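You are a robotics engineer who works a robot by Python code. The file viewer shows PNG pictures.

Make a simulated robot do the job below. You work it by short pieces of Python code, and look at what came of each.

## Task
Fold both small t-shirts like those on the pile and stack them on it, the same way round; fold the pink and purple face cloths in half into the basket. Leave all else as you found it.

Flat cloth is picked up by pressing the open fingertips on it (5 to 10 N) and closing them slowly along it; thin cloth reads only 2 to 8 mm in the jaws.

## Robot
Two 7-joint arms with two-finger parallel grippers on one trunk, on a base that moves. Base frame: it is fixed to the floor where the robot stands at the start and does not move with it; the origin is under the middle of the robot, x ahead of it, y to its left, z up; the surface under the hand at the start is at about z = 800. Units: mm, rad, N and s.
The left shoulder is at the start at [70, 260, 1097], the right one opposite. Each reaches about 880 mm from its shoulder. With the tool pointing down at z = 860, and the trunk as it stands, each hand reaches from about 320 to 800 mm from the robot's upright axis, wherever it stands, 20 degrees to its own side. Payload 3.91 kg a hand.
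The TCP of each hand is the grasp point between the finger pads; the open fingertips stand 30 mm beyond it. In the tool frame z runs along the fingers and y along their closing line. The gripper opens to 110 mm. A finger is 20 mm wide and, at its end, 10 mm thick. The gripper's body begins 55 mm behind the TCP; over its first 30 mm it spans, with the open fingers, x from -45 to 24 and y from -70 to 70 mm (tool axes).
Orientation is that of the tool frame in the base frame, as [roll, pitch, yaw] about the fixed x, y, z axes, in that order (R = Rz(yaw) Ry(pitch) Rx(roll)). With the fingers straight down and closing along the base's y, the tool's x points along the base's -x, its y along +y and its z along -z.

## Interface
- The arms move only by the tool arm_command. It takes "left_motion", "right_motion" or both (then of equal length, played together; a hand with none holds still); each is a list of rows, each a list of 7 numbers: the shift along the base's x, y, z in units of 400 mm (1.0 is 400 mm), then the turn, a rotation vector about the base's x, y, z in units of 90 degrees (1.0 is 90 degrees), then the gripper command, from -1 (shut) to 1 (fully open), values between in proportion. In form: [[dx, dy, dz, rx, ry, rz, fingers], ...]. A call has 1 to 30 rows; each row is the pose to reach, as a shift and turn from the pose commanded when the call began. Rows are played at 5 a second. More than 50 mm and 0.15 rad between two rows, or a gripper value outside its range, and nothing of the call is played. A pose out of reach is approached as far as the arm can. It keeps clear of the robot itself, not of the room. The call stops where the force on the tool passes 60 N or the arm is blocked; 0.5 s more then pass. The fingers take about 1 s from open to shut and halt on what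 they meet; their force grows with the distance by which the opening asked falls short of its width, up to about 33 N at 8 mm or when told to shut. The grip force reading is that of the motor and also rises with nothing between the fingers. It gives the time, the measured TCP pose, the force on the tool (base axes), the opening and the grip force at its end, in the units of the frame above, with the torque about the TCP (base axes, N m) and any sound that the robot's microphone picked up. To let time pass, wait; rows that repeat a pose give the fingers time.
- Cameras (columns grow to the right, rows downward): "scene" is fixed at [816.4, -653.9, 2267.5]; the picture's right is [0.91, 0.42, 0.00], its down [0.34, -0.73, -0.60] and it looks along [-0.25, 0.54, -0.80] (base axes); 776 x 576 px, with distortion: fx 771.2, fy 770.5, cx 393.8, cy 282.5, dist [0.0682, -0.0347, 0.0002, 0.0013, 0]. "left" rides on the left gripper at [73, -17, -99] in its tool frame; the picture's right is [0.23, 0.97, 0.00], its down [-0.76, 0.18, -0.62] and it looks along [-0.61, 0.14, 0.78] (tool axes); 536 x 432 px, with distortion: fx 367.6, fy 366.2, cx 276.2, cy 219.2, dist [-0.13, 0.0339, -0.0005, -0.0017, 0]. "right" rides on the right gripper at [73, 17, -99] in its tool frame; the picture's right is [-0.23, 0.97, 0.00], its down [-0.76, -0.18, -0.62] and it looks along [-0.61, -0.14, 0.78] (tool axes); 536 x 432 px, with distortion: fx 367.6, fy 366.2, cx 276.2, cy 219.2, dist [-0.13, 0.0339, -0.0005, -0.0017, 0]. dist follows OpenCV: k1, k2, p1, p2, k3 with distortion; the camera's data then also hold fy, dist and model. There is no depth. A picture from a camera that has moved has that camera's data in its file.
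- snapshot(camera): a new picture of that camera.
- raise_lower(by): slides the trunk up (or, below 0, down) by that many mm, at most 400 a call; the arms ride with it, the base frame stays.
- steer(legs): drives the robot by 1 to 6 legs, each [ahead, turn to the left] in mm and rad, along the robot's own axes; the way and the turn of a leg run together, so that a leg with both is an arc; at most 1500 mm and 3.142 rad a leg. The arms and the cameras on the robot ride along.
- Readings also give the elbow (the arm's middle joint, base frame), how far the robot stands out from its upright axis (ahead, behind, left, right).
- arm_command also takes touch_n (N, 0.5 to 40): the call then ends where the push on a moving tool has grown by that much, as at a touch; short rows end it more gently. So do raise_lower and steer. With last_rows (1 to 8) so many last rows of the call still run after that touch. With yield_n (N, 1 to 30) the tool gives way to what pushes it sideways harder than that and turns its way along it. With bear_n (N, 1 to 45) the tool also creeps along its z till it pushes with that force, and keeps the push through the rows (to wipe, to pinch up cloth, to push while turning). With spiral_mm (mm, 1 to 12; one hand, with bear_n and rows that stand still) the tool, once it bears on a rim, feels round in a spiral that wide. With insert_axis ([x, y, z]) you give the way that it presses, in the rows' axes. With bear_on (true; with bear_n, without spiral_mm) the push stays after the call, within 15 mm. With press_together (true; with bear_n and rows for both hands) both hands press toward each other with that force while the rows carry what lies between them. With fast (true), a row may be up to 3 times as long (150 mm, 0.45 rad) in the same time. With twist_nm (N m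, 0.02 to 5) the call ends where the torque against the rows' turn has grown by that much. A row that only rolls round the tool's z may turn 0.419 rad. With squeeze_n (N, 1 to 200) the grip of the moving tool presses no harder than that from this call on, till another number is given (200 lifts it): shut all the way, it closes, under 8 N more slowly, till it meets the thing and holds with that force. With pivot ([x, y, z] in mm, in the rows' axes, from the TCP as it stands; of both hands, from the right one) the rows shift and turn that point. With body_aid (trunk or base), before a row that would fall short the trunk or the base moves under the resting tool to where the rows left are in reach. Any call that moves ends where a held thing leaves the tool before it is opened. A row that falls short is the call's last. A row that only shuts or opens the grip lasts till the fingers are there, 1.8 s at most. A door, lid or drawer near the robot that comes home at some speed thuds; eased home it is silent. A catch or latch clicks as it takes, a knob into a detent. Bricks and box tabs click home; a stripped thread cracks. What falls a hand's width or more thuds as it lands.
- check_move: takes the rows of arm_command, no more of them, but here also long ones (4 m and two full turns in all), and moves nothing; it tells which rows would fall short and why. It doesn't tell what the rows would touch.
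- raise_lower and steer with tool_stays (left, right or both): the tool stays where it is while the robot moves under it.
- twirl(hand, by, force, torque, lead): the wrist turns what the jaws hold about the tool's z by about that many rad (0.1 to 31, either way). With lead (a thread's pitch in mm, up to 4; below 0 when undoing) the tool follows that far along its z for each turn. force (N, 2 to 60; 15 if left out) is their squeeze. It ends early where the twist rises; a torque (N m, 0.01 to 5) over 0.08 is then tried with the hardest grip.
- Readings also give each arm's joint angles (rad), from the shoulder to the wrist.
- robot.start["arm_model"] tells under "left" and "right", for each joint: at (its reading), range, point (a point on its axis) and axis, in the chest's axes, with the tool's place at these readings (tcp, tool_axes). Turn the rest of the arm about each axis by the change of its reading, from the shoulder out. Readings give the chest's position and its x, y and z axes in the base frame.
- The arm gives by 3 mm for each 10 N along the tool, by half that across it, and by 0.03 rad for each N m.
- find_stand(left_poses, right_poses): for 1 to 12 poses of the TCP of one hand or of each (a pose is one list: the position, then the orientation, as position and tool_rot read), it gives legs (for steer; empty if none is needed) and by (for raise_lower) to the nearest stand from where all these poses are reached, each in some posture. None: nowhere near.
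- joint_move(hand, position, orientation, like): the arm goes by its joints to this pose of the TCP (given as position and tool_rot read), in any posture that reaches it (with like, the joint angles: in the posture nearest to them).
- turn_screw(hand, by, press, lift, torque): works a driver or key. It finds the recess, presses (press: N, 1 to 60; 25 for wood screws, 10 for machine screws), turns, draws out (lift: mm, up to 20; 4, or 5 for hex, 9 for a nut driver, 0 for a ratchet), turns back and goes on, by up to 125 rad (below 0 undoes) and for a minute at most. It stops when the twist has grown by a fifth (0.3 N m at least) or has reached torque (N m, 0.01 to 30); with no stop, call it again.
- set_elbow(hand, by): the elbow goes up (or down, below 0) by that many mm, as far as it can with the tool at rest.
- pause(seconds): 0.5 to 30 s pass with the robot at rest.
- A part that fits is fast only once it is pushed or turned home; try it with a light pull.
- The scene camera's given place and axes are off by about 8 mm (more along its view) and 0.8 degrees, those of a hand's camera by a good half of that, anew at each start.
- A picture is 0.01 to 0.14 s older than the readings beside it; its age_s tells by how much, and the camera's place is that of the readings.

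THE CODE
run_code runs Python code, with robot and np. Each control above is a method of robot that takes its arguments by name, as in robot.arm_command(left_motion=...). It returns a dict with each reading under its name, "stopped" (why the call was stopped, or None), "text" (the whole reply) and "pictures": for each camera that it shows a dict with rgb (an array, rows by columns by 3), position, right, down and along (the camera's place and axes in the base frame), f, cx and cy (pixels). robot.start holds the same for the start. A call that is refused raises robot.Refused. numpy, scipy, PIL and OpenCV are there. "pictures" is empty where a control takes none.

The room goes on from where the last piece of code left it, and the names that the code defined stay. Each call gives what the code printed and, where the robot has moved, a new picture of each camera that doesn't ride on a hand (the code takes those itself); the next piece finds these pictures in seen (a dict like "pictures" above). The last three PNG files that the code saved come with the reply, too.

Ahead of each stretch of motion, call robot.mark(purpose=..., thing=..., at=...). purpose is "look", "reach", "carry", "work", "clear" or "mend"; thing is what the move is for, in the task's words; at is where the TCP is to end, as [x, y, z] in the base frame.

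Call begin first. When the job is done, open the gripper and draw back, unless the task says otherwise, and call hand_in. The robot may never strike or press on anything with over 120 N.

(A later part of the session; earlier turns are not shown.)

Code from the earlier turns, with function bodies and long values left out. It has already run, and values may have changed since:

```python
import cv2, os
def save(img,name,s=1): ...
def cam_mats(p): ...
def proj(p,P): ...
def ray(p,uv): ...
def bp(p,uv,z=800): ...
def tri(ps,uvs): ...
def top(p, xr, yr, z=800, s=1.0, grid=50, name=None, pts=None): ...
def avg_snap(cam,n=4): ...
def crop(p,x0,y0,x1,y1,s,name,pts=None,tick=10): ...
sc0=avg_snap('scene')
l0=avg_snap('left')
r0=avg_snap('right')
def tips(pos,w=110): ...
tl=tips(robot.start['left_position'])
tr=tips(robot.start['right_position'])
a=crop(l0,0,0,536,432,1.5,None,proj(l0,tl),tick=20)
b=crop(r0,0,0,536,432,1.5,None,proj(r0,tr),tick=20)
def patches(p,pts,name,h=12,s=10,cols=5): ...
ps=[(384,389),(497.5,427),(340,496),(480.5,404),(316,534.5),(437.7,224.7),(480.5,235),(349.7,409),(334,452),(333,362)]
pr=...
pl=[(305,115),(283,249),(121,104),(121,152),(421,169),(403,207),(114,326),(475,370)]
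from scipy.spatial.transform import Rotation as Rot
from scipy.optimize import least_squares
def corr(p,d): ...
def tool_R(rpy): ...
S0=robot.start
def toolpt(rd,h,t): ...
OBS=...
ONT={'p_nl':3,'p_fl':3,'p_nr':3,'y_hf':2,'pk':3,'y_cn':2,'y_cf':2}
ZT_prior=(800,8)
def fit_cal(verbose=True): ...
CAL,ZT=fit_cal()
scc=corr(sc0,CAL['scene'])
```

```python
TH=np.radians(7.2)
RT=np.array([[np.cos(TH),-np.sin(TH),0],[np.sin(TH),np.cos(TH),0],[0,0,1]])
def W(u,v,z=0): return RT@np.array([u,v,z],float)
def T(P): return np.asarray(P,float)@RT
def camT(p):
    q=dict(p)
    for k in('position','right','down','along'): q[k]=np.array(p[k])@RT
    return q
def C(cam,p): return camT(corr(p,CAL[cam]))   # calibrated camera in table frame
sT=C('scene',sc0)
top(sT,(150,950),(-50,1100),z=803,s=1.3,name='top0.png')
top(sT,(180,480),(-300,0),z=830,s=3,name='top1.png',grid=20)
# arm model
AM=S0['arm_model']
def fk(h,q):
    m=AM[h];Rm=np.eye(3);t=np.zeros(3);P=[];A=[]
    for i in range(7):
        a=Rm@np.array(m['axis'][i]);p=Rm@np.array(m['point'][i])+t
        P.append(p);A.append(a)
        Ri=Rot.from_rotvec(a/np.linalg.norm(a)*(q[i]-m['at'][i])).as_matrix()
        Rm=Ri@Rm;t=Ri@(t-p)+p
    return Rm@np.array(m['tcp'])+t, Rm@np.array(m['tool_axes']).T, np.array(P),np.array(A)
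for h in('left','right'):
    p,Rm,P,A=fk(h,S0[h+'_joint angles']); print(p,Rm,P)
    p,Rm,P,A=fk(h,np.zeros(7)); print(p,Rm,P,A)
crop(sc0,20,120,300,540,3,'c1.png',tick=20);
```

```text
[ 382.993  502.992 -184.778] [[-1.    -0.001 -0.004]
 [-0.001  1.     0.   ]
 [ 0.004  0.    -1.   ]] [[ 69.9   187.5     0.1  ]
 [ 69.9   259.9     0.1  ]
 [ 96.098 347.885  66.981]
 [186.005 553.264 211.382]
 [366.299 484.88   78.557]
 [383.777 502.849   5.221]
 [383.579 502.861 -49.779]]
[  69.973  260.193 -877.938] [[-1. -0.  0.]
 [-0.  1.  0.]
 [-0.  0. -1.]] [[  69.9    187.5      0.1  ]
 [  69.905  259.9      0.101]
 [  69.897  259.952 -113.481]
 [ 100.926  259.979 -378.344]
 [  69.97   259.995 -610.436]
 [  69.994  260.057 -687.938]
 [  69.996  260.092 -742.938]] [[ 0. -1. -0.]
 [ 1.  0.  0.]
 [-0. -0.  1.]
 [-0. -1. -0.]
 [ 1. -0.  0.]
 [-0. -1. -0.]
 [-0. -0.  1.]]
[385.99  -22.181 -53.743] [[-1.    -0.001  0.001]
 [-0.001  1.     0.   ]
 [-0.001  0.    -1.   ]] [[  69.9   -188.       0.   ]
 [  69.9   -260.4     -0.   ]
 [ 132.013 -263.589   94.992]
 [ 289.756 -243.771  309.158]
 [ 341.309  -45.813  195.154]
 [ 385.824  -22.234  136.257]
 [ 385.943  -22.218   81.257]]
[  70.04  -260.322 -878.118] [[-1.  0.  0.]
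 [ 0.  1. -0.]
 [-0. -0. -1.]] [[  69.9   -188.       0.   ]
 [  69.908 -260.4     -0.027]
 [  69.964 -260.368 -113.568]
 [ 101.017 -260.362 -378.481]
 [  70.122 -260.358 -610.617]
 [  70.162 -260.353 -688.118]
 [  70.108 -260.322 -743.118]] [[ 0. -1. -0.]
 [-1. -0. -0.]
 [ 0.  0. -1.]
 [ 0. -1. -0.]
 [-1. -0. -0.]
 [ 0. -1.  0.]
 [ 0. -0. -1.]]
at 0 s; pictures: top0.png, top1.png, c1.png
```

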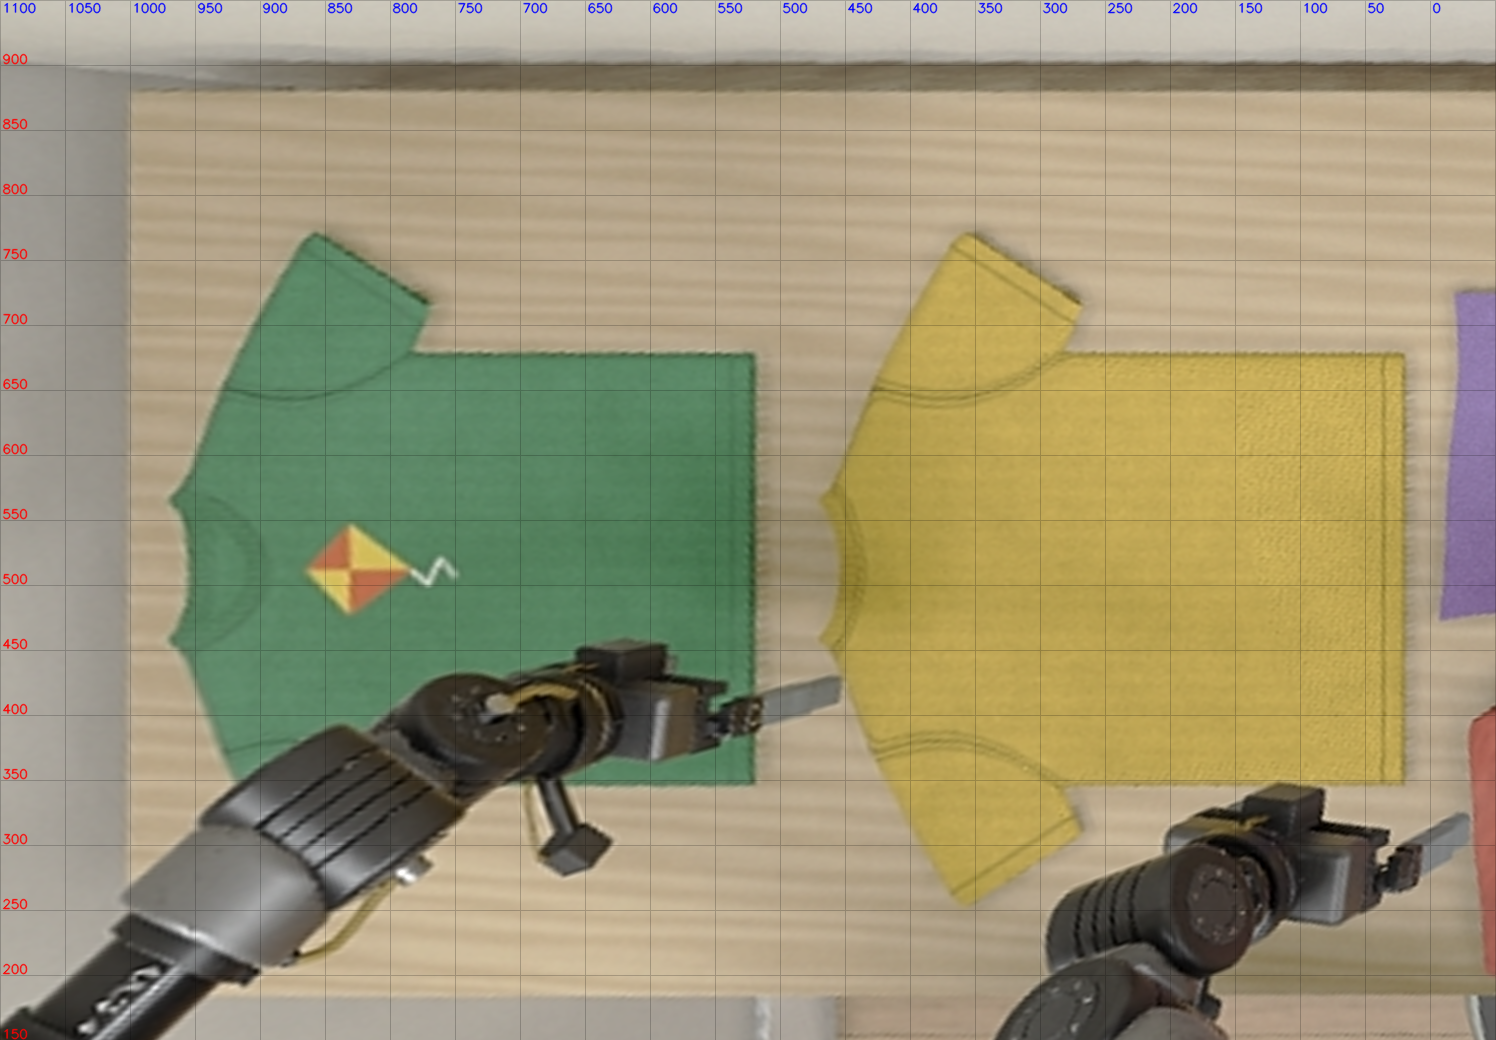

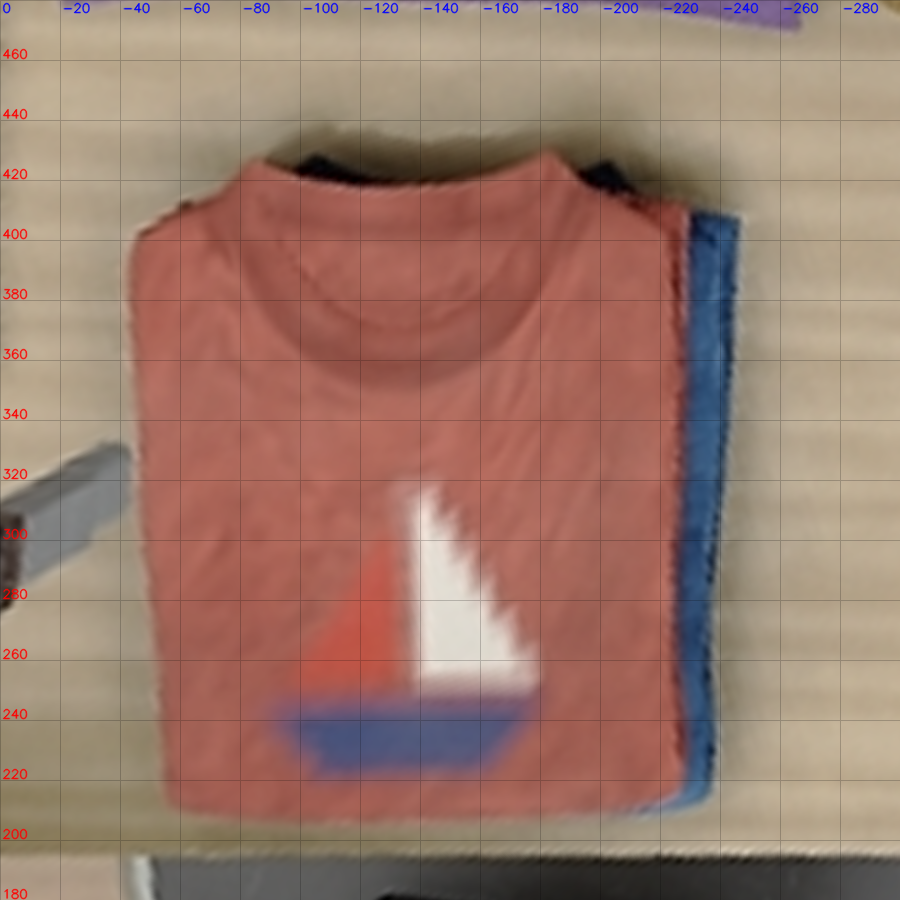

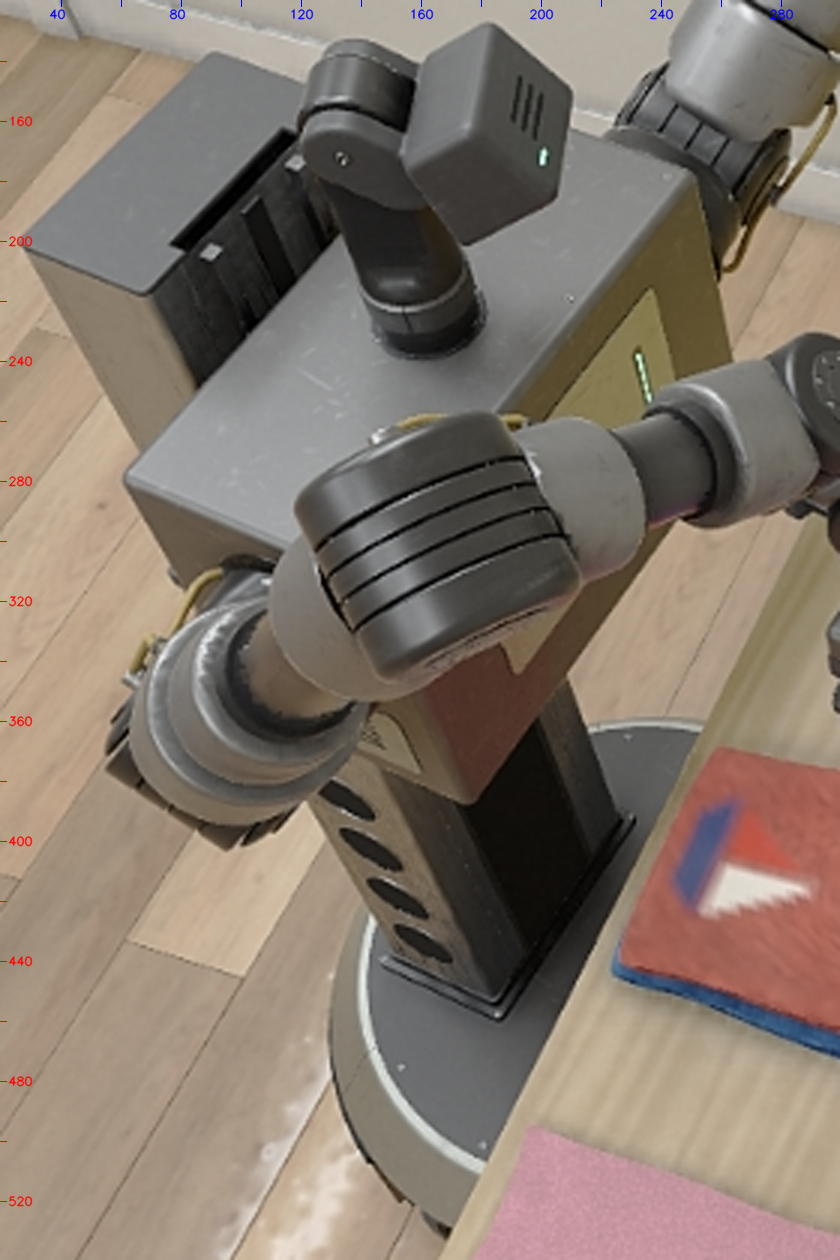

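```python
def bpy(p,uv,y):
    C_,D=ray(p,uv);t=(y-C_[1])/D[:,1];return C_+D*t[:,None]
for y in(-188,-170,-150): print(y,bpy(scc,[(176,387),(61,279)],y).round(),bpy(scc,[(249,178)],-y).round())
for z in(250,300,350): print(z,bp(scc,[(186,458),(231,392),(147,440),(141,445),(225,360),(222,509)],z).round().tolist())
print(T(bp(scc,[(0,122),(45,133),(335,203),(300,195)],0)).round())
def ik(h,p,Rt,q0,w0=0.02):
    m=AM[h];rg=np.array(m['range']);lo=rg[:,0]+0.03;hi=rg[:,1]-0.03
    q=np.clip(np.array(q0,float),lo,hi)
    for it in range(60):
        t,Rm,P,A=fk(h,q)
        e=np.r_[(p-t)/300,Rot.from_matrix(Rt@Rm.T).as_rotvec()]
        if np.linalg.norm(e)<5e-4:break
        J=np.vstack([np.cross(A,t-P).T/300,A.T])
        fr=np.ones(7,bool)
        for k in range(3):
            Jf=J*fr
            dq=Jf.T@np.linalg.solve(Jf@Jf.T+1e-3*np.eye(6),e)
            bad=((q+dq<lo)&(q<=lo+1e-6))|((q+dq>hi)&(q>=hi-1e-6))
            if not (bad&fr).any():break
            fr&=~bad
        dq*=min(1,0.3/max(1e-9,np.abs(dq).max()))
        q=np.clip(q+dq,lo,hi)
    t,Rm,P,A=fk(h,q)
    return q,np.linalg.norm(p-t),np.linalg.norm(Rot.from_matrix(Rt@Rm.T).as_rotvec()),P
RD=np.array([[-1,0,0],[0,1,0],[0,0,-1.]])
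def Rz(a): return Rot.from_rotvec([0,0,a]).as_matrix()
def Ry(a): return Rot.from_rotvec([0,a,0]).as_matrix()
def Rx(a): return Rot.from_rotvec([a,0,0]).as_matrix()
def RTool(yaw=0,tu=0,tv=0):
    # table frame; yaw deg about z; then fingers lean toward +u by tu deg, toward +v by tv deg
    return Rx(np.radians(tv))@Ry(-np.radians(tu))@Rz(np.radians(yaw))@RD
def pose(u,v,z,yaw=0,tu=0,tv=0):
    return list(map(float,np.r_[W(u,v,z),Rot.from_matrix(RT@RTool(yaw,tu,tv)).as_euler('xyz')]))
Lp=[pose(735,318,830),pose(470,318,830,0,-30),pose(291,318,830),pose(555,318,830,0,30)]
Rp=[pose(668,40,830),pose(535,40,830,0,-30),pose(357,40,830),pose(490,40,830,0,30)]
f=robot.find_stand(left_poses=Lp,right_poses=Rp);print(f['text'])
```

```text
-188 [[ 152. -188.  964.]
 [  -9. -188. 1215.]] [[ 116.  188. 1160.]]
-170 [[ 126. -170.  913.]
 [ -41. -170. 1174.]] [[ 131.  170. 1183.]]
-150 [[  98. -150.  857.]
 [ -77. -150. 1129.]] [[ 148.  150. 1210.]]
250 [[-61.0, -105.0, 250.0], [-59.0, 121.0, 250.0], [-189.0, -105.0, 250.0], [-195.0, -124.0, 250.0], [-133.0, 205.0, 250.0], [107.0, -184.0, 250.0]]
300 [[-39.0, -118.0, 300.0], [-37.0, 101.0, 300.0], [-164.0, -119.0, 300.0], [-170.0, -138.0, 300.0], [-109.0, 183.0, 300.0], [124.0, -195.0, 300.0]]
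350 [[-17.0, -132.0, 350.0], [-15.0, 82.0, 350.0], [-139.0, -132.0, 350.0], [-145.0, -151.0, 350.0], [-86.0, 162.0, 350.0], [142.0, -207.0, 350.0]]
[[-1595.  1106.     0.]
 [-1384.  1108.     0.]
 [ -106.  1121.     0.]
 [ -252.  1118.     0.]]
legs: [[0.0, 0.785], [212.1, 0.0], [0.0, -0.785]]
by: 200.0
at 0 s; pictures: scene
```

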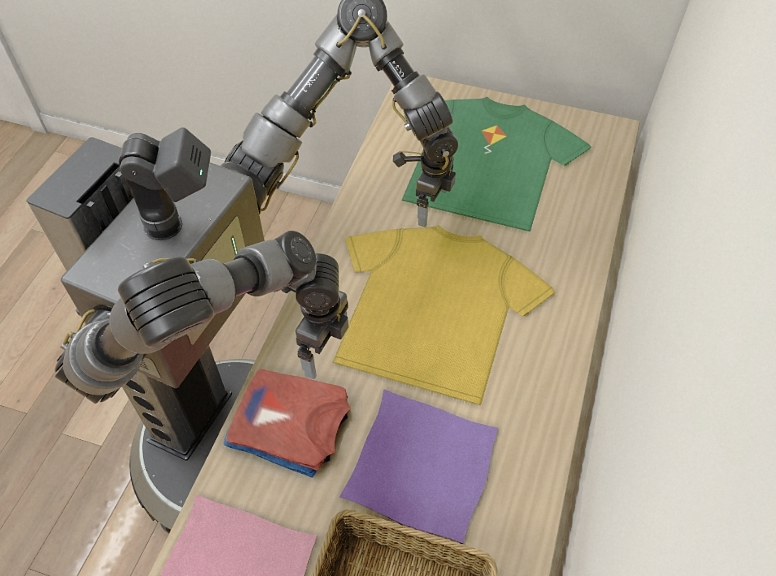

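```python
from scipy.spatial.transform import Slerp
from scipy.interpolate import PchipInterpolator, CubicSpline
ST=dict(S0)
def cur(h):
    return T(ST[h+'_position']), RT.T@tool_R(ST[h+'_tool_rot'])
def baseT():
    x,y,a=ST['robot x, y, heading']; p=T([x,y,0]); return p[0],p[1],np.degrees(a-TH)
def g(w): return float(np.clip(w/55.-1,-1,1))
def row(h,p,Rm,w,p0=None,R0=None):
    if p0 is None: p0,R0=cur(h)
    d=RT@(np.array(p)-p0)/400
    rv=RT@Rot.from_matrix(Rm@R0.T).as_rotvec()/(np.pi/2)
    return [*map(float,d),*map(float,rv),g(w)]
def virt(p,Rm,b,dz=0):
    # pose as it would stand to the robot if the robot stood at b=(u,v,heading), told for the present stand
    bu,bv,ba=baseT(); M=Rz(np.radians(ba-b[2]))
    return M@(np.array(p,float)-[b[0],b[1],dz])+[bu,bv,0], M@Rm
def chk(Lw=None,Rw=None,b=None,dz=0):
    kw={}
    for h,ws in(('left',Lw),('right',Rw)):
        if ws is None: continue
        rows=[]
        for w in ws:
            p,Rm=np.array(w[:3],float),RTool(*w[3:6])
            if b is not None: p,Rm=virt(p,Rm,b,dz)
            rows.append(row(h,p,Rm,40))
        kw[h+'_motion']=rows
    try: return robot.check_move(**kw)['text']
    except robot.Refused as e: return 'REFUSED '+str(e)
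print(baseT(),cur('left')[0],cur('right')[0])
Ls=[(735,345,880,-90),(735,345,830,-90),(601,345,920,-90),(480,345,840,-90,-25),(291,345,880,-90),(291,345,830,-90),(425,345,920,-90),(546,345,840,-90,25),(588,430,890,-170,-10),(588,430,830,-180,-10),(588,245,980,-180,-10),(588,50,840,-180,-10,20),(588,220,880,-180,-10),(588,220,835,-180,-10),(588,150,1080,-180,-10)]
Rs=[(655,35,880,-90),(655,35,830,-90),(601,35,870,-90),(555,35,840,-90,-25),(371,35,880,-90),(371,35,830,-90),(425,35,870,-90),(471,35,840,-90,25),(438,400,890,-170,10),(438,430,830,-180,10),(438,245,980,-180,10),(438,50,840,-180,10,20),(438,220,880,-180,10),(438,220,835,-180,10),(438,150,1080,-180,10)]
for b in[(40,180,0),(20,200,0),(30,230,-8)]:
    print(b,chk(Ls,Rs,b))
```

```text
(np.float64(0.13575632348074346), np.float64(-0.5211239973700998), np.float64(-7.371887338539247)) [444.151 451.191 912.4  ] [ 380.224  -70.007 1043.2  ]
(40, 180, 0) left hand would fall short: row 1, 2, 3, 4, 5, 6, 7, 8, 9, 10, 11, 12, 13, 14, 15 (row 1: joint 1, 2 at its end (1 is at the shoulder); short by 191.0 mm and 0.646 rad; another posture of the arm reaches the last pose; with body_aid the robot looks for a place from which the rows are in reach)
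right hand would fall short: row 9, 10, 11 (row 9: the arm would meet the robot's body; short by 101.0 mm and 0.384 rad; another posture of the arm reaches the last pose; with body_aid the robot looks for a place from which the rows are in reach)
(20, 200, 0) left hand would fall short: row 1, 2, 3, 4, 5, 6, 7, 8, 9, 10, 11, 12, 13, 14, 15 (row 1: joint 1, 2 at its end (1 is at the shoulder); short by 220.0 mm and 0.698 rad; another posture of the arm reaches the last pose; with body_aid the robot looks for a place from which the rows are in reach)
right hand would fall short: row 9, 10, 11, 12, 13, 14, 15 (row 9: joint 2, 5 at its end (1 is at the shoulder); short by 52.0 mm and 0.209 rad; another posture of the arm reaches the last pose; with body_aid the robot looks for a place from which the rows are in reach)
(30, 230, -8) left hand would fall short: row 1, 2, 3, 4, 5, 6, 7, 8, 9, 10, 11, 12, 13, 14, 15 (row 1: joint 1, 2 at its end (1 is at the shoulder); short by 152.0 mm and 0.524 rad; another posture of the arm reaches the last pose; with body_aid the robot looks for a place from which the rows are in reach)
right hand would fall short: row 9, 10, 11 (row 9: joint 2, 5 at its end (1 is at the shoulder); short by 78.0 mm and 0.297 rad; another posture of the arm reaches the last pose; with body_aid the robot looks for a place from which the rows are in reach)
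at 0 s; pictures: scene
```

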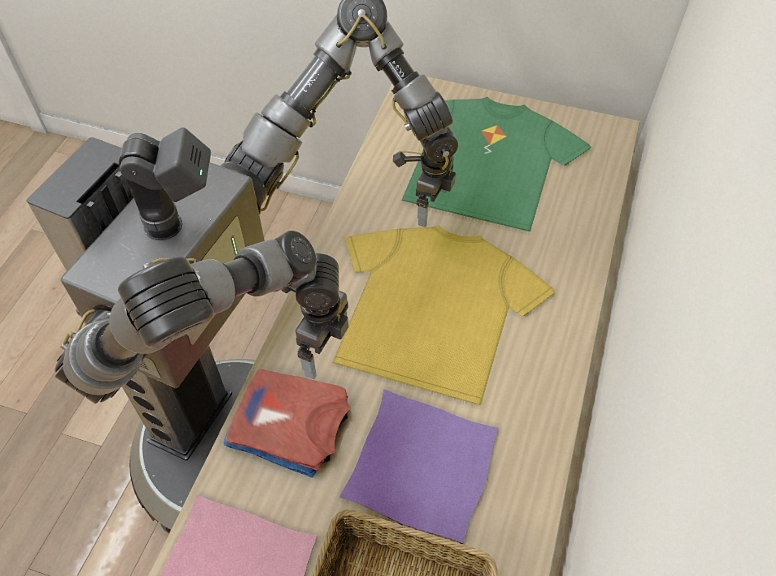

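```python
def rod(a,t):
    x,y,z=a;c=np.cos(t);s=np.sin(t);k=1-c
    return np.array([[c+x*x*k,x*y*k-z*s,x*z*k+y*s],[x*y*k+z*s,c+y*y*k,y*z*k-x*s],[x*z*k-y*s,y*z*k+x*s,c+z*z*k]])
RG=np.array(AM['left']['range'])
def wrap(a): return (a+np.pi)%(2*np.pi)-np.pi
def rodv(a,t):
    x,y,z=a;c=np.cos(t);s=np.sin(t);k=1-c
    return np.stack([np.stack([c+x*x*k,x*y*k-z*s,x*z*k+y*s],-1),np.stack([x*y*k+z*s,c+y*y*k,y*z*k-x*s],-1),np.stack([x*z*k-y*s,y*z*k+x*s,c+z*z*k],-1)],-2)
L1=np.hypot(31,378.4);L2=np.hypot(31,232.1);A1=np.arctan2(31,378.4);A2=np.arctan2(31,232.1)
def iks(h,p,Rm,n=72):
    # all family-A solutions, parametrised by q7; chest frame. right arm is mirrored to the left
    p=np.array(p,float);Rm=np.array(Rm,float)
    if h=='right':
        M=np.diag([1,-1,1.]);p=M@p;Rm=M@Rm@M
    Sh=np.array([70,260.,0]);w6=p-190*Rm[:,2]
    R7=Rm@RD.T   # rotation from zero pose
    q7=np.linspace(-3,3,n)
    R6=R7@rodv((0,0,1),-q7)
    a6=R6@np.array([0,-1.,0])
    q6=np.linspace(-2,2,81)
    R5=R6[:,None]@rodv((0,-1,0),-q6)[None]
    w5=w6+77.5*R5[...,2]
    a5=R5[...,0]; d=w5-Sh; D=np.linalg.norm(d,axis=-1)
    cb=(D**2+L2**2-L1**2)/(2*D*L2)
    ok=np.abs(cb)<1
    beta=np.arccos(np.clip(cb,-1,1))  # angle at wrist
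    # a5.(shoulder-w5) must equal D*sin(angle)
    fres=np.einsum('ijk,ijk->ij',a5,-d)-D*np.sin(A2-beta)*1.0 if False else np.einsum('ijk,ijk->ij',a5,-d)-D*np.sin(A2+0*beta-beta*SG)
    out=[]
    I,J=np.where((fres[:,:-1]*fres[:,1:]<0)&ok[:,:-1]&ok[:,1:])
    for i,j in zip(I,J):
        t=fres[i,j]/(fres[i,j]-fres[i,j+1]);q6_=q6[j]+t*(q6[j+1]-q6[j])
        R5_=R6[i]@rod((0,-1,0),-q6_);w=w6+77.5*R5_[:,2];s=R5_.T@(Sh-w);D_=np.linalg.norm(s)
        q5=-np.arctan2(-s[1],s[2])
        R4=R5_@rod((1,0,0),-q5)
        ce=(L1**2+L2**2-D_**2)/(2*L1*L2)
        q4=np.pi-np.arccos(np.clip(ce,-1,1))+A1+A2
        R3=R4@rod((0,-1,0),-q4)
        z=R3[:,2]
        q2=np.arcsin(np.clip(-z[1],-1,1));q1=np.arctan2(-z[0],z[2])
        R2=rod((0,-1,0),q1)@rod((1,0,0),q2);X=R2.T@R3;q3=np.arctan2(X[1,0],X[0,0])
        out.append([q1,q2,q3,q4,q5,q6_,q7[i]])
    out=np.array(out).reshape(-1,7)
    if h=='right': out[:,2]*=-1*M3; out[:,6]*=1
    return out
for SG in(1,-1):
  M3=1
  for h in('left','right'):
    p,Rm,_,_=fk(h,[1.2,0.4,-0.9 if h=='left' else 0.9,1.5,0.6,-0.3,0.8])
    sols=iks(h,p,Rm)
    print(SG,h,len(sols),[round(float(np.linalg.norm(fk(h,q)[0]-p)),1) for q in sols[::8]])
print(fk('right',np.zeros(7))[3],fk('left',np.zeros(7))[3])
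```

```text
1 left 72 [746.4, 742.5, 727.1, 725.6, 741.1, 746.3, 737.5, 723.0, 731.2]
1 right 72 [1356.2, 1206.5, 936.0, 963.7, 1104.8, 1082.6, 973.7, 903.5, 1021.6]
-1 left 72 [0.2, 0.1, 0.2, 0.2, 0.2, 0.3, 0.2, 0.2, 0.3]
-1 right 72 [207.4, 133.4, 254.1, 86.6, 770.1, 1031.0, 511.6, 140.1, 516.3]
[[ 0. -1. -0.]
 [-1. -0. -0.]
 [ 0.  0. -1.]
 [ 0. -1. -0.]
 [-1. -0. -0.]
 [ 0. -1.  0.]
 [ 0. -0. -1.]] [[ 0. -1. -0.]
 [ 1.  0.  0.]
 [-0. -0.  1.]
 [-0. -1. -0.]
 [ 1. -0.  0.]
 [-0. -1. -0.]
 [-0. -0.  1.]]
at 0 s; pictures: none, as the robot has not moved
```

```python
SG=-1;M3=-1
def margins(h,p,Rm):
    s=iks(h,p,Rm)
    if len(s)==0: return s,np.array([])
    s[:,0]=(s[:,0]+1.2)%(2*np.pi)-1.2
    m=np.minimum(s-RG[:,0],RG[:,1]-s); m[:,3]=np.minimum(m[:,3],s[:,3]-0.35)
    return s,m.min(1)
def tochest(w,b,dz):
    M=Rz(-np.radians(b[2]))
    return M@(np.array(w[:3],float)-[b[0],b[1],1097+dz]),M@RTool(*w[3:6])
def report(h,ws,b,dz,show=True):
    best=[]
    for w in ws:
        p,Rm=tochest(w,b,dz);s,m=margins(h,p,Rm)
        if len(s)==0: best.append(-1); 
        else:
            el=np.array([elbow(h,q) for q in s]); ok=(el[:,2]+1097+dz>900)&(np.abs(s[:,2])<2.6)
            mm=np.where(ok,m,-1);k=mm.argmax();best.append(mm[k])
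            if show: print(w,'m %.2f'%mm[k],'q',s[k].round(2),'elbow',el[k].round(), 'q3 range',(s[mm>0.03,2].min().round(2),s[mm>0.03,2].max().round(2)) if (mm>0.03).any() else None)
        if show and len(s)==0: print(w,'none')
    return np.array(best)
def elbow(h,q):
    e=np.array([70,260,0])+rod((0,-1,0),q[0])@rod((1,0,0),q[1])@rod((0,0,1),q[2])@np.array([31,0,-378.4])
    if h=='right': e[1]*=-1
    return e
Ls=[(735,345,830,-90),(480,345,840,-90,-25),(291,345,830,-90),(546,345,840,-90,25),(583,430,830,-180),(583,245,980,-180),(583,50,840,-180,0,20),(583,220,835,-180),(583,150,1080,-180)]
Rs=[(655,35,830,90),(555,35,840,90,-25),(371,35,830,90),(471,35,840,90,25),(443,430,830,0),(443,245,980,0),(443,50,840,0,0,20),(443,220,835,0),(443,150,1080,0)]
for dz in(0,100,200):
  for b in[(40,180,0),(90,200,0),(90,240,-10),(130,200,0)]:
    print(dz,b,report('left',Ls,b,dz,False).round(2),report('right',Rs,b,dz,False).round(2))
```

```text
0 (40, 180, 0) [ 0.19  0.3  -0.37  0.14  0.34  0.35 -1.    0.39  0.16] [ 0.35  0.26 -0.05 -0.58 -0.37  0.25 -1.    0.26  0.26]
0 (90, 200, 0) [ 0.33  0.33 -0.43 -1.    0.26  0.44 -1.    0.38  0.2 ] [ 0.37  0.3  -0.33 -0.29 -0.25  0.26 -0.74  0.17  0.34]
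0 (90, 240, -10) [ 0.37  0.34 -0.48 -0.66 -0.01  0.37 -1.    0.4   0.32] [ 0.35  0.27 -0.17 -0.05 -0.33  0.23 -1.    0.22  0.2 ]
0 (130, 200, 0) [ 0.33  0.31 -0.52 -0.02  0.17  0.38 -0.44  0.34  0.26] [ 0.33  0.37 -0.36 -0.3  -0.26  0.28 -0.18  0.22  0.29]
100 (40, 180, 0) [ 0.3   0.31 -0.11  0.33  0.38  0.39 -0.2   0.37  0.23] [ 0.38  0.26 -1.    0.26 -0.27  0.22  0.    0.17  0.34]
100 (90, 200, 0) [ 0.37  0.28 -0.22  0.13  0.36  0.45 -0.19  0.36  0.24] [ 0.41  0.29 -0.04  0.04 -0.17  0.18 -1.    0.25 -0.17]
100 (90, 240, -10) [ 0.4   0.28 -0.23  0.02  0.31  0.4  -0.18  0.37  0.33] [ 0.37  0.3   0.02 -1.   -0.2   0.15  0.09  0.17  0.26]
100 (130, 200, 0) [ 0.37  0.36 -0.29 -1.    0.21  0.37 -0.5   0.36  0.28] [ 0.38  0.36 -0.23 -0.1  -0.27  0.19 -0.    0.16 -0.97]
200 (40, 180, 0) [-0.09  0.32 -0.62  0.49  0.42  0.41 -1.    0.37  0.23] [ 0.43  0.26  0.23  0.41 -0.26  0.17  0.34  0.09  0.33]
200 (90, 200, 0) [ 0.34  0.33  0.12  0.42  0.42  0.39 -1.    0.35  0.22] [ 0.46  0.33  0.28  0.35 -0.15  0.16  0.26  0.17 -1.  ]
200 (90, 240, -10) [ 0.44  0.36  0.09  0.37  0.43  0.42 -0.15  0.4   0.33] [ 0.41  0.29  0.28  0.43 -0.17  0.11  0.42  0.09  0.26]
200 (130, 200, 0) [ 0.43  0.36  0.06  0.4   0.39  0.41 -0.17  0.37  0.25] [ 0.42  0.37  0.06  0.26 -0.12  0.1   0.17  0.24  0.1 ]
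at 0 s; pictures: none, as the robot has not moved
```

```python
_iks=iks
def iks2(h,p,Rm): return _iks(h,p,Rm,n=200)
iks=iks2
Ls=[(735,345,830,-90),(480,345,840,-90,-25),(291,345,830,-90),(546,345,840,-90,25),(583,420,830,-180),(583,245,980,-180),(583,88,840,-180,0,0),(583,220,835,-180),(583,220,1080,-180)]
Rs=[(655,35,830,90),(555,35,840,90,-25),(371,35,830,90),(471,35,840,90,25),(443,420,830,0),(443,245,980,0),(443,88,840,0,0,0),(443,220,835,0),(443,220,1080,0)]
for dz in(100,200,280):
  for b in[(60,260,0),(100,270,0),(140,270,0),(100,320,-8),(140,320,-8),(100,210,8)]:
    print(dz,b,report('left',Ls,b,dz,False).round(2),report('right',Rs,b,dz,False).round(2))
```

```text
100 (60, 260, 0) [ 0.22  0.39 -0.04  0.36  0.43  0.3  -0.17  0.22  0.23] [ 0.4   0.29 -0.01  0.1  -0.05  0.36  0.06  0.27  0.36]
100 (100, 270, 0) [ 0.32  0.45 -0.05  0.29  0.39  0.31 -0.16  0.23  0.25] [ 0.4   0.34 -0.13 -0.07 -0.03  0.28  0.09  0.32  0.25]
100 (140, 270, 0) [ 0.4   0.46 -0.12  0.21  0.37  0.31 -0.12  0.23  0.28] [ 0.41  0.34 -0.23 -0.19 -0.06  0.15 -0.05  0.24  0.09]
100 (100, 320, -8) [ 0.38  0.44 -0.01  0.26  0.42  0.33 -0.14  0.27  0.29] [ 0.4   0.28 -0.22  0.08 -0.03  0.29 -0.51  0.21  0.28]
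100 (140, 320, -8) [ 0.4   0.44 -0.08  0.12  0.38  0.34 -0.11  0.26  0.3 ] [ 0.42  0.3  -0.13 -0.06 -0.06  0.16 -0.65  0.24  0.12]
100 (100, 210, 8) [ 0.18  0.41 -0.13  0.37  0.43  0.29 -0.16  0.21  0.24] [ 0.41  0.33 -0.18 -0.1  -0.04  0.3   0.07  0.3   0.27]
200 (60, 260, 0) [ 0.01  0.4   0.21  0.42  0.46  0.3  -0.16  0.19  0.24] [ 0.47  0.32  0.32  0.39 -0.    0.3  -0.35  0.15  0.36]
200 (100, 270, 0) [ 0.25  0.42  0.02  0.37  0.45  0.29 -0.14  0.21  0.25] [ 0.48  0.35 -1.    0.29  0.06  0.3   0.    0.21  0.07]
200 (140, 270, 0) [ 0.35  0.42 -1.    0.33  0.43  0.29 -0.11  0.23  0.26] [ 0.48  0.36  0.1  -1.    0.1   0.22  0.09  0.3   0.05]
200 (100, 320, -8) [ 0.35  0.43  0.03  0.31  0.45  0.33 -0.11  0.25  0.28] [0.46 0.31 0.2  0.38 0.09 0.27 0.06 0.09 0.25]
200 (140, 320, -8) [ 0.45  0.47  0.02  0.27  0.44  0.32 -0.1   0.25  0.29] [ 0.47  0.33 -1.    0.28  0.11  0.11 -0.31  0.18  0.08]
200 (100, 210, 8) [ 0.17  0.38  0.17  0.43  0.44  0.27 -0.14  0.19  0.23] [0.48 0.4  0.14 0.23 0.01 0.32 0.21 0.33 0.25]
280 (60, 260, 0) [-1.    0.39  0.32  0.69  0.51  0.28 -1.    0.16  0.24] [0.48 0.32 0.47 0.62 0.   0.24 0.23 0.27 0.33]
280 (100, 270, 0) [-1.    0.41  0.3   0.67  0.5   0.28 -1.    0.18  0.23] [0.53 0.36 0.46 0.52 0.06 0.31 0.23 0.25 0.28]
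280 (140, 270, 0) [ 0.27  0.41  0.31  0.61  0.48  0.28 -0.12  0.22  0.24] [0.53 0.38 0.41 0.44 0.09 0.25 0.25 0.25 0.12]
280 (100, 320, -8) [ 0.24  0.44  0.29  0.59  0.5   0.31 -1.    0.22  0.27] [0.47 0.3  0.47 0.6  0.08 0.21 0.3  0.25 0.27]
280 (140, 320, -8) [ 0.35  0.45  0.29  0.52  0.5   0.31 -0.13  0.25  0.26] [ 0.52  0.35  0.46  0.51  0.13  0.3   0.24  0.25 -1.  ]
280 (100, 210, 8) [-1.    0.38  0.31  0.71  0.51  0.26 -0.21  0.17  0.22] [0.54 0.42 0.42 0.49 0.01 0.31 0.24 0.25 0.31]
at 0 s; pictures: none, as the robot has not moved
```

```python
Ls=[(735,345,830,-90),(480,345,840,-90,-25),(291,345,830,-90),(546,345,840,-90,25),(583,420,830,-180),(583,245,980,-180),(583,88,840,-180,0,-20),(583,220,835,-180),(583,220,1080,-180)]
Rs=[(655,35,830,90),(555,35,840,90,-25),(371,35,830,90),(471,35,840,90,25),(443,420,830,0),(443,245,980,0),(443,88,840,0,0,0),(443,220,835,0),(443,220,1080,0)]
for dz in(200,230):
  for b in[(75,290,-4),(75,300,-7),(85,310,-8)]:
    print(dz,b,report('left',Ls,b,dz,False).round(2),report('right',Rs,b,dz,False).round(2))
Lp=[(440,-67,1080,-90),(340,-67,990,-90),(235,-67,875,-90)];Rp=[(440,-207,1080,90),(340,-207,990,90),(235,-207,875,90)]
for a in(-45,-52,-60):
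    b=(75,300,a);print(b,report('left',Lp,b,200,False).round(2),report('right',Rp,b,200,False).round(2))
for a in(20,28,35):
    b=(75,300,a);print(b,report('left',[(423,915,830,-90),(500,880,1180,-90)],b,200,False).round(2),report('right',[(423,540,830,90),(500,520,1180,90)],b,200,False).round(2))
report('left',[(430,430,1000,-90),(660,120,900,-83)],(0,0,0),200)
report('right',[(480,-230,1000,90),(608,-192,900,97)],(0,0,0),200);
```

```text
200 (75, 290, -4) [0.26 0.43 0.21 0.37 0.47 0.32 0.08 0.23 0.26] [0.47 0.31 0.31 0.39 0.03 0.29 0.   0.12 0.32]
200 (75, 300, -7) [0.31 0.41 0.2  0.36 0.44 0.35 0.14 0.27 0.3 ] [0.46 0.28 0.28 0.43 0.02 0.24 0.06 0.09 0.3 ]
200 (85, 310, -8) [0.32 0.45 0.1  0.34 0.45 0.35 0.15 0.27 0.31] [0.46 0.29 0.33 0.41 0.04 0.24 0.06 0.09 0.3 ]
230 (75, 290, -4) [0.2  0.43 0.24 0.46 0.48 0.31 0.04 0.21 0.27] [0.49 0.31 0.4  0.48 0.03 0.27 0.1  0.1  0.33]
230 (75, 300, -7) [0.28 0.42 0.26 0.45 0.47 0.35 0.1  0.25 0.31] [0.47 0.27 0.41 0.51 0.02 0.22 0.15 0.11 0.27]
230 (85, 310, -8) [0.31 0.45 0.23 0.43 0.48 0.34 0.11 0.26 0.3 ] [0.47 0.28 0.39 0.5  0.04 0.23 0.15 0.1  0.27]
(75, 300, -45) [0.33 0.19 0.04] [0.35 0.4  0.42]
(75, 300, -52) [0.45 0.32 0.11] [0.24 0.39 0.44]
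(75, 300, -60) [0.39 0.21 0.21] [-0.03  0.33  0.43]
(75, 300, 20) [0.5  0.32] [0.1  0.23]
(75, 300, 28) [0.48 0.24] [0.24 0.39]
(75, 300, 35) [0.43 0.13] [0.34 0.48]
(430, 430, 1000, -90) m 0.28 q [ 1.91 -0.12  2.19  2.03  0.92  0.07  1.31] elbow [433. 241. 109.] q3 range (np.float64(-2.41), np.float64(2.44))
(660, 120, 900, -83) m 0.28 q [ 1.49 -0.09 -2.27  0.63 -1.05  0.49  1.01] elbow [442. 202. -50.] q3 range (np.float64(-2.53), np.float64(2.52))
(480, -230, 1000, 90) m 0.40 q [ 1.86  0.51 -2.16  1.97 -1.06  0.06  1.4 ] elbow [ 403. -423.   81.] q3 range (np.float64(-2.46), np.float64(-1.75))
(608, -192, 900, 97) m 0.42 q [ 1.57  0.24 -2.15  1.19 -1.03  0.2   0.89] elbow [ 444. -323.  -19.] q3 range (np.float64(-2.53), np.float64(0.2))
at 0 s; pictures: none, as the robot has not moved
```

```python
LOG=[]
def upd(r,show=True):
    for k,v in r.items():
        if k not in('pictures',): ST[k]=v
    LOG.append({k:v for k,v in r.items() if k!='pictures'})
    if show: status(r)
    return r
def ang(Rm):
    # yaw, tu, tv (deg) of a table-frame tool rotation
    z=Rm[:,2]; tu=np.arcsin(z[0]); tv=np.arctan2(z[1],-z[2])
    M=(Rx(tv)@Ry(-tu)).T@Rm@RD.T
    return np.degrees([np.arctan2(M[1,0],M[0,0]),tu,tv])
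def status(r=None):
    if r is not None and r.get('stopped'): print('STOPPED:',r['stopped'])
    print('t',ST['time'],'base',np.round(baseT(),1),'chest z',ST['chest position'][2])
    for h in('left','right'):
        p,Rm=cur(h)
        print(h,p.round(1),ang(Rm).round(1),'F',T(ST[h+'_wrist_force']).round(1),'w',ST[h+'_width'],'gf',ST[h+'_grip_force'],'q',np.round(ST[h+'_joint angles'],2))
def mark(purpose,thing,p): robot.mark(purpose=purpose,thing=thing,at=[float(x) for x in W(*p[:3])])
def relpose(x,y,z,yaw):
    bu,bv,ba=baseT(); p=Rz(np.radians(ba))@np.array([x,y,z])+[bu,bv,0]
    return (*p,yaw+ba)
def jm(h,w,like):
    ps=pose(*w)
    return upd(robot.joint_move(hand=h,position=ps[:3],orientation=ps[3:],like=like))
wl=relpose(440,400,1040,-90); wr=relpose(480,-220,1040,90)
mark('reach','yellow t-shirt',wl)
r=upd(robot.raise_lower(by=220)); print(r['text'])
r=jm('left',wl,[1.8,0.7,-2.1,1.95,-1.05,0.1,1.4]); print(r['text'])
mark('reach','yellow t-shirt',wr)
r=jm('right',wr,[1.86,0.45,-2.1,1.95,-1.05,0.1,1.4])
```

```text
t 3.3 base [ 0.1 -0.5 -7.4] chest z 1316.6
left [ 444.4  451.6 1131.6] [-7.2 -0.  -0.1] F [ 0.4  0.2 -0.1] w 110.2 gf 0.0 q [-0.37  2.26 -0.01  2.09 -0.86  0.33  2.35]
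right [ 380.   -69.4 1262.1] [-7.1 -0.  -0.1] F [-0.2  0.1 -0.4] w 110.2 gf 0.1 q [ 2.56  0.03 -2.07  2.02 -0.7   0.71 -2.65]
time: 3.3
left_position: [384.3, 503.7, 1131.6]
left_tool_rot: [-3.14, 0.0, -3.142]
left_wrist_force: [0.4, 0.3, -0.1]
left_moment: [-0.03, 0.04, 0.0]
left_width: 110.2
left_grip_force: 0.0
left_joint angles: [-0.374, 2.255, -0.007, 2.094, -0.864, 0.332, 2.349]
left_elbow: [186.0, 553.9, 1528.0]
right_position: [385.7, -21.2, 1262.1]
right_tool_rot: [-3.14, 0.0, -3.14]
right_wrist_force: [-0.2, 0.1, -0.4]
right_moment: [-0.01, -0.03, -0.01]
right_width: 110.2
right_grip_force: 0.1
right_joint angles: [2.562, 0.026, -2.066, 2.021, -0.703, 0.707, -2.653]
right_elbow: [290.0, -243.0, 1626.0]
trunk travel left (down, up): [-827.0, 113.0]
robot x, y, heading: [0.2, -0.5, -0.003]
stands out: [440.0, 280.0, 640.0, 330.0]
chest position: [0.2, 0.4, 1316.6]
chest axes: [[1.0, 0.0, -0.0001], [0.0, 1.0, -0.0004], [0.0001, 0.0004, 1.0]]
t 8.4 base [ 0.1 -0.5 -7.4] chest z 1316.9
left [ 488.   340.2 1039.8] [-97.2   0.2  -0.3] F [ 0.3  0.4 -0.2] w 110.2 gf 0.0 q [ 1.94  0.99 -2.16  2.04 -1.23  0.05  1.  ]
right [ 380.7  -70.1 1262.9] [-7.1 -0.  -0. ] F [ 0.1 -0.1  0. ] w 110.2 gf 0.0 q [ 2.56  0.03 -2.07  2.02 -0.7   0.71 -2.66]
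time: 8.4
left_position: [441.5, 398.7, 1039.8]
left_tool_rot: [3.138, 0.004, 1.571]
left_wrist_force: [0.3, 0.4, -0.2]
left_moment: [-0.05, 0.04, 0.0]
left_width: 110.2
left_grip_force: 0.0
left_joint angles: [1.936, 0.991, -2.159, 2.042, -1.23, 0.049, 1.002]
left_elbow: [290.0, 563.0, 1382.0]
right_position: [386.5, -21.8, 1262.9]
right_tool_rot: [3.142, 0.0, -3.14]
right_wrist_force: [0.1, -0.1, 0.0]
right_moment: [0.01, 0.01, -0.02]
right_width: 110.2
right_grip_force: 0.0
right_joint angles: [2.564, 0.026, -2.07, 2.019, -0.702, 0.709, -2.655]
right_elbow: [289.0, -243.0, 1626.0]
trunk travel left (down, up): [-827.0, 113.0]
robot x, y, heading: [0.2, -0.5, -0.003]
stands out: [510.0, 280.0, 640.0, 330.0]
chest position: [0.3, 0.3, 1316.9]
chest axes: [[1.0, 0.0, -0.0002], [0.0, 1.0, -0.0003], [0.0002, 0.0003, 1.0]]
t 13.2 base [ 0.1 -0.5 -7.4] chest z 1317.1
left [ 487.9  340.1 1039.9] [-97.2   0.2  -0.1] F [ 0.1  0.5 -0.1] w 110.2 gf 0.1 q [ 1.93  0.99 -2.16  2.04 -1.23  0.05  1.  ]
right [ 448.5 -280.6 1039.9] [82.6  0.  -0. ] F [ 0.2 -0.   0.2] w 110.2 gf 0.2 q [ 1.85  0.52 -2.06  1.98 -1.15  0.09  1.42]
at 13 s; pictures: scene
```

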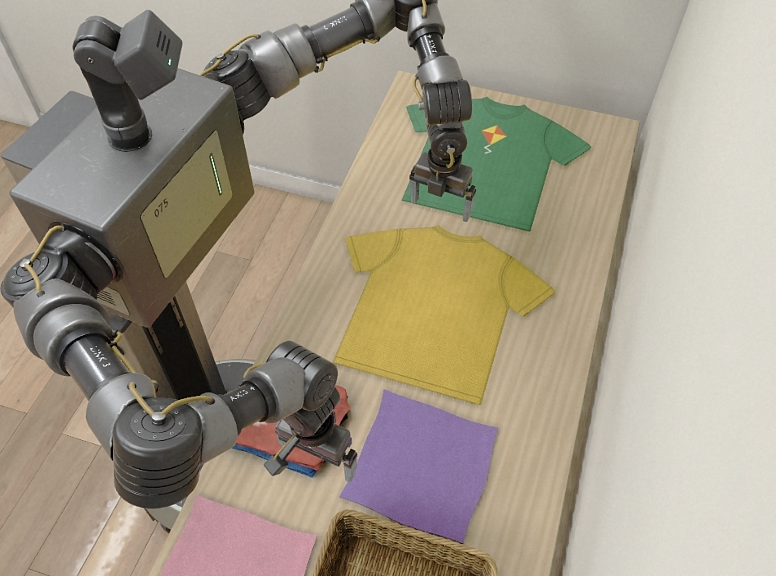

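```python
sc1=avg_snap('scene'); l1=avg_snap('left'); r1=avg_snap('right'); S1=dict(ST)
Ls=[(735,345,880,-90),(735,345,830,-90),(601,345,920,-90),(480,345,840,-90,-25),(291,345,880,-90),(291,345,830,-90),(425,345,920,-90),(546,345,840,-90,25),(583,420,890,-170),(583,420,830,-180),(583,245,980,-180),(583,88,840,-180,0,-15),(583,220,880,-180),(583,220,835,-180),(583,200,1080,-180),(560,250,1090,-135),(500,270,1090,-90),(470,300,1090,-45)]
Rs=[(655,35,880,90),(655,35,830,90),(601,35,870,90),(555,35,840,90,-25),(371,35,880,90),(371,35,830,90),(425,35,870,90),(471,35,840,90,25),(443,400,890,10),(443,420,830,0),(443,245,980,0),(443,88,840,0),(443,220,880,0),(443,220,835,0),(443,200,1080,0),(461,151,1090,45),(500,130,1090,90),(569,201,1090,135)]
for b in[(75,300,-7),(90,310,-6),(100,330,-8)]:
    print(b,chk(Ls,Rs,b))
save(np.hstack([l1['rgb'],r1['rgb']]),'c1.png',1.5)
```

```text
(75, 300, -7) left hand would fall short: row 12, 13, 16 (row 12: the arm would meet the other arm; short by 57.0 mm and 0.07 rad; another posture of the arm reaches the last pose; with body_aid the robot looks for a place from which the rows are in reach)
right hand would fall short: row 10, 11, 12, 13, 14, 15, 16 (row 10: the arm would meet the robot's body; short by 58.0 mm and 0.157 rad; another posture of the arm reaches the last pose; with body_aid the robot looks for a place from which the rows are in reach)
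(90, 310, -6) left hand would fall short: row 12, 16 (row 12: the arm would meet the other arm; short by 33.0 mm and 0.035 rad; another posture of the arm reaches the last pose; with body_aid the robot looks for a place from which the rows are in reach)
right hand would fall short: row 9, 10, 11, 12, 13, 14, 15, 16, 17 (row 9: joint 5, 7 at its end (1 is at the shoulder); short by 12.0 mm and 0.052 rad; another posture of the arm reaches the last pose; with body_aid the robot looks for a place from which the rows are in reach)
(100, 330, -8) left hand would fall short: row 12, 16 (row 12: the arm would meet the other arm; short by 25.0 mm and 0.035 rad; another posture of the arm reaches the last pose; with body_aid the robot looks for a place from which the rows are in reach)
right hand would fall short: row 9, 10, 11, 12, 13, 14, 15, 16 (row 9: joint 5, 7 at its end (1 is at the shoulder); short by 25.0 mm and 0.105 rad; another posture of the arm reaches the last pose; with body_aid the robot looks for a place from which the rows are in reach)
at 13 s; pictures: scene, c1.png
```

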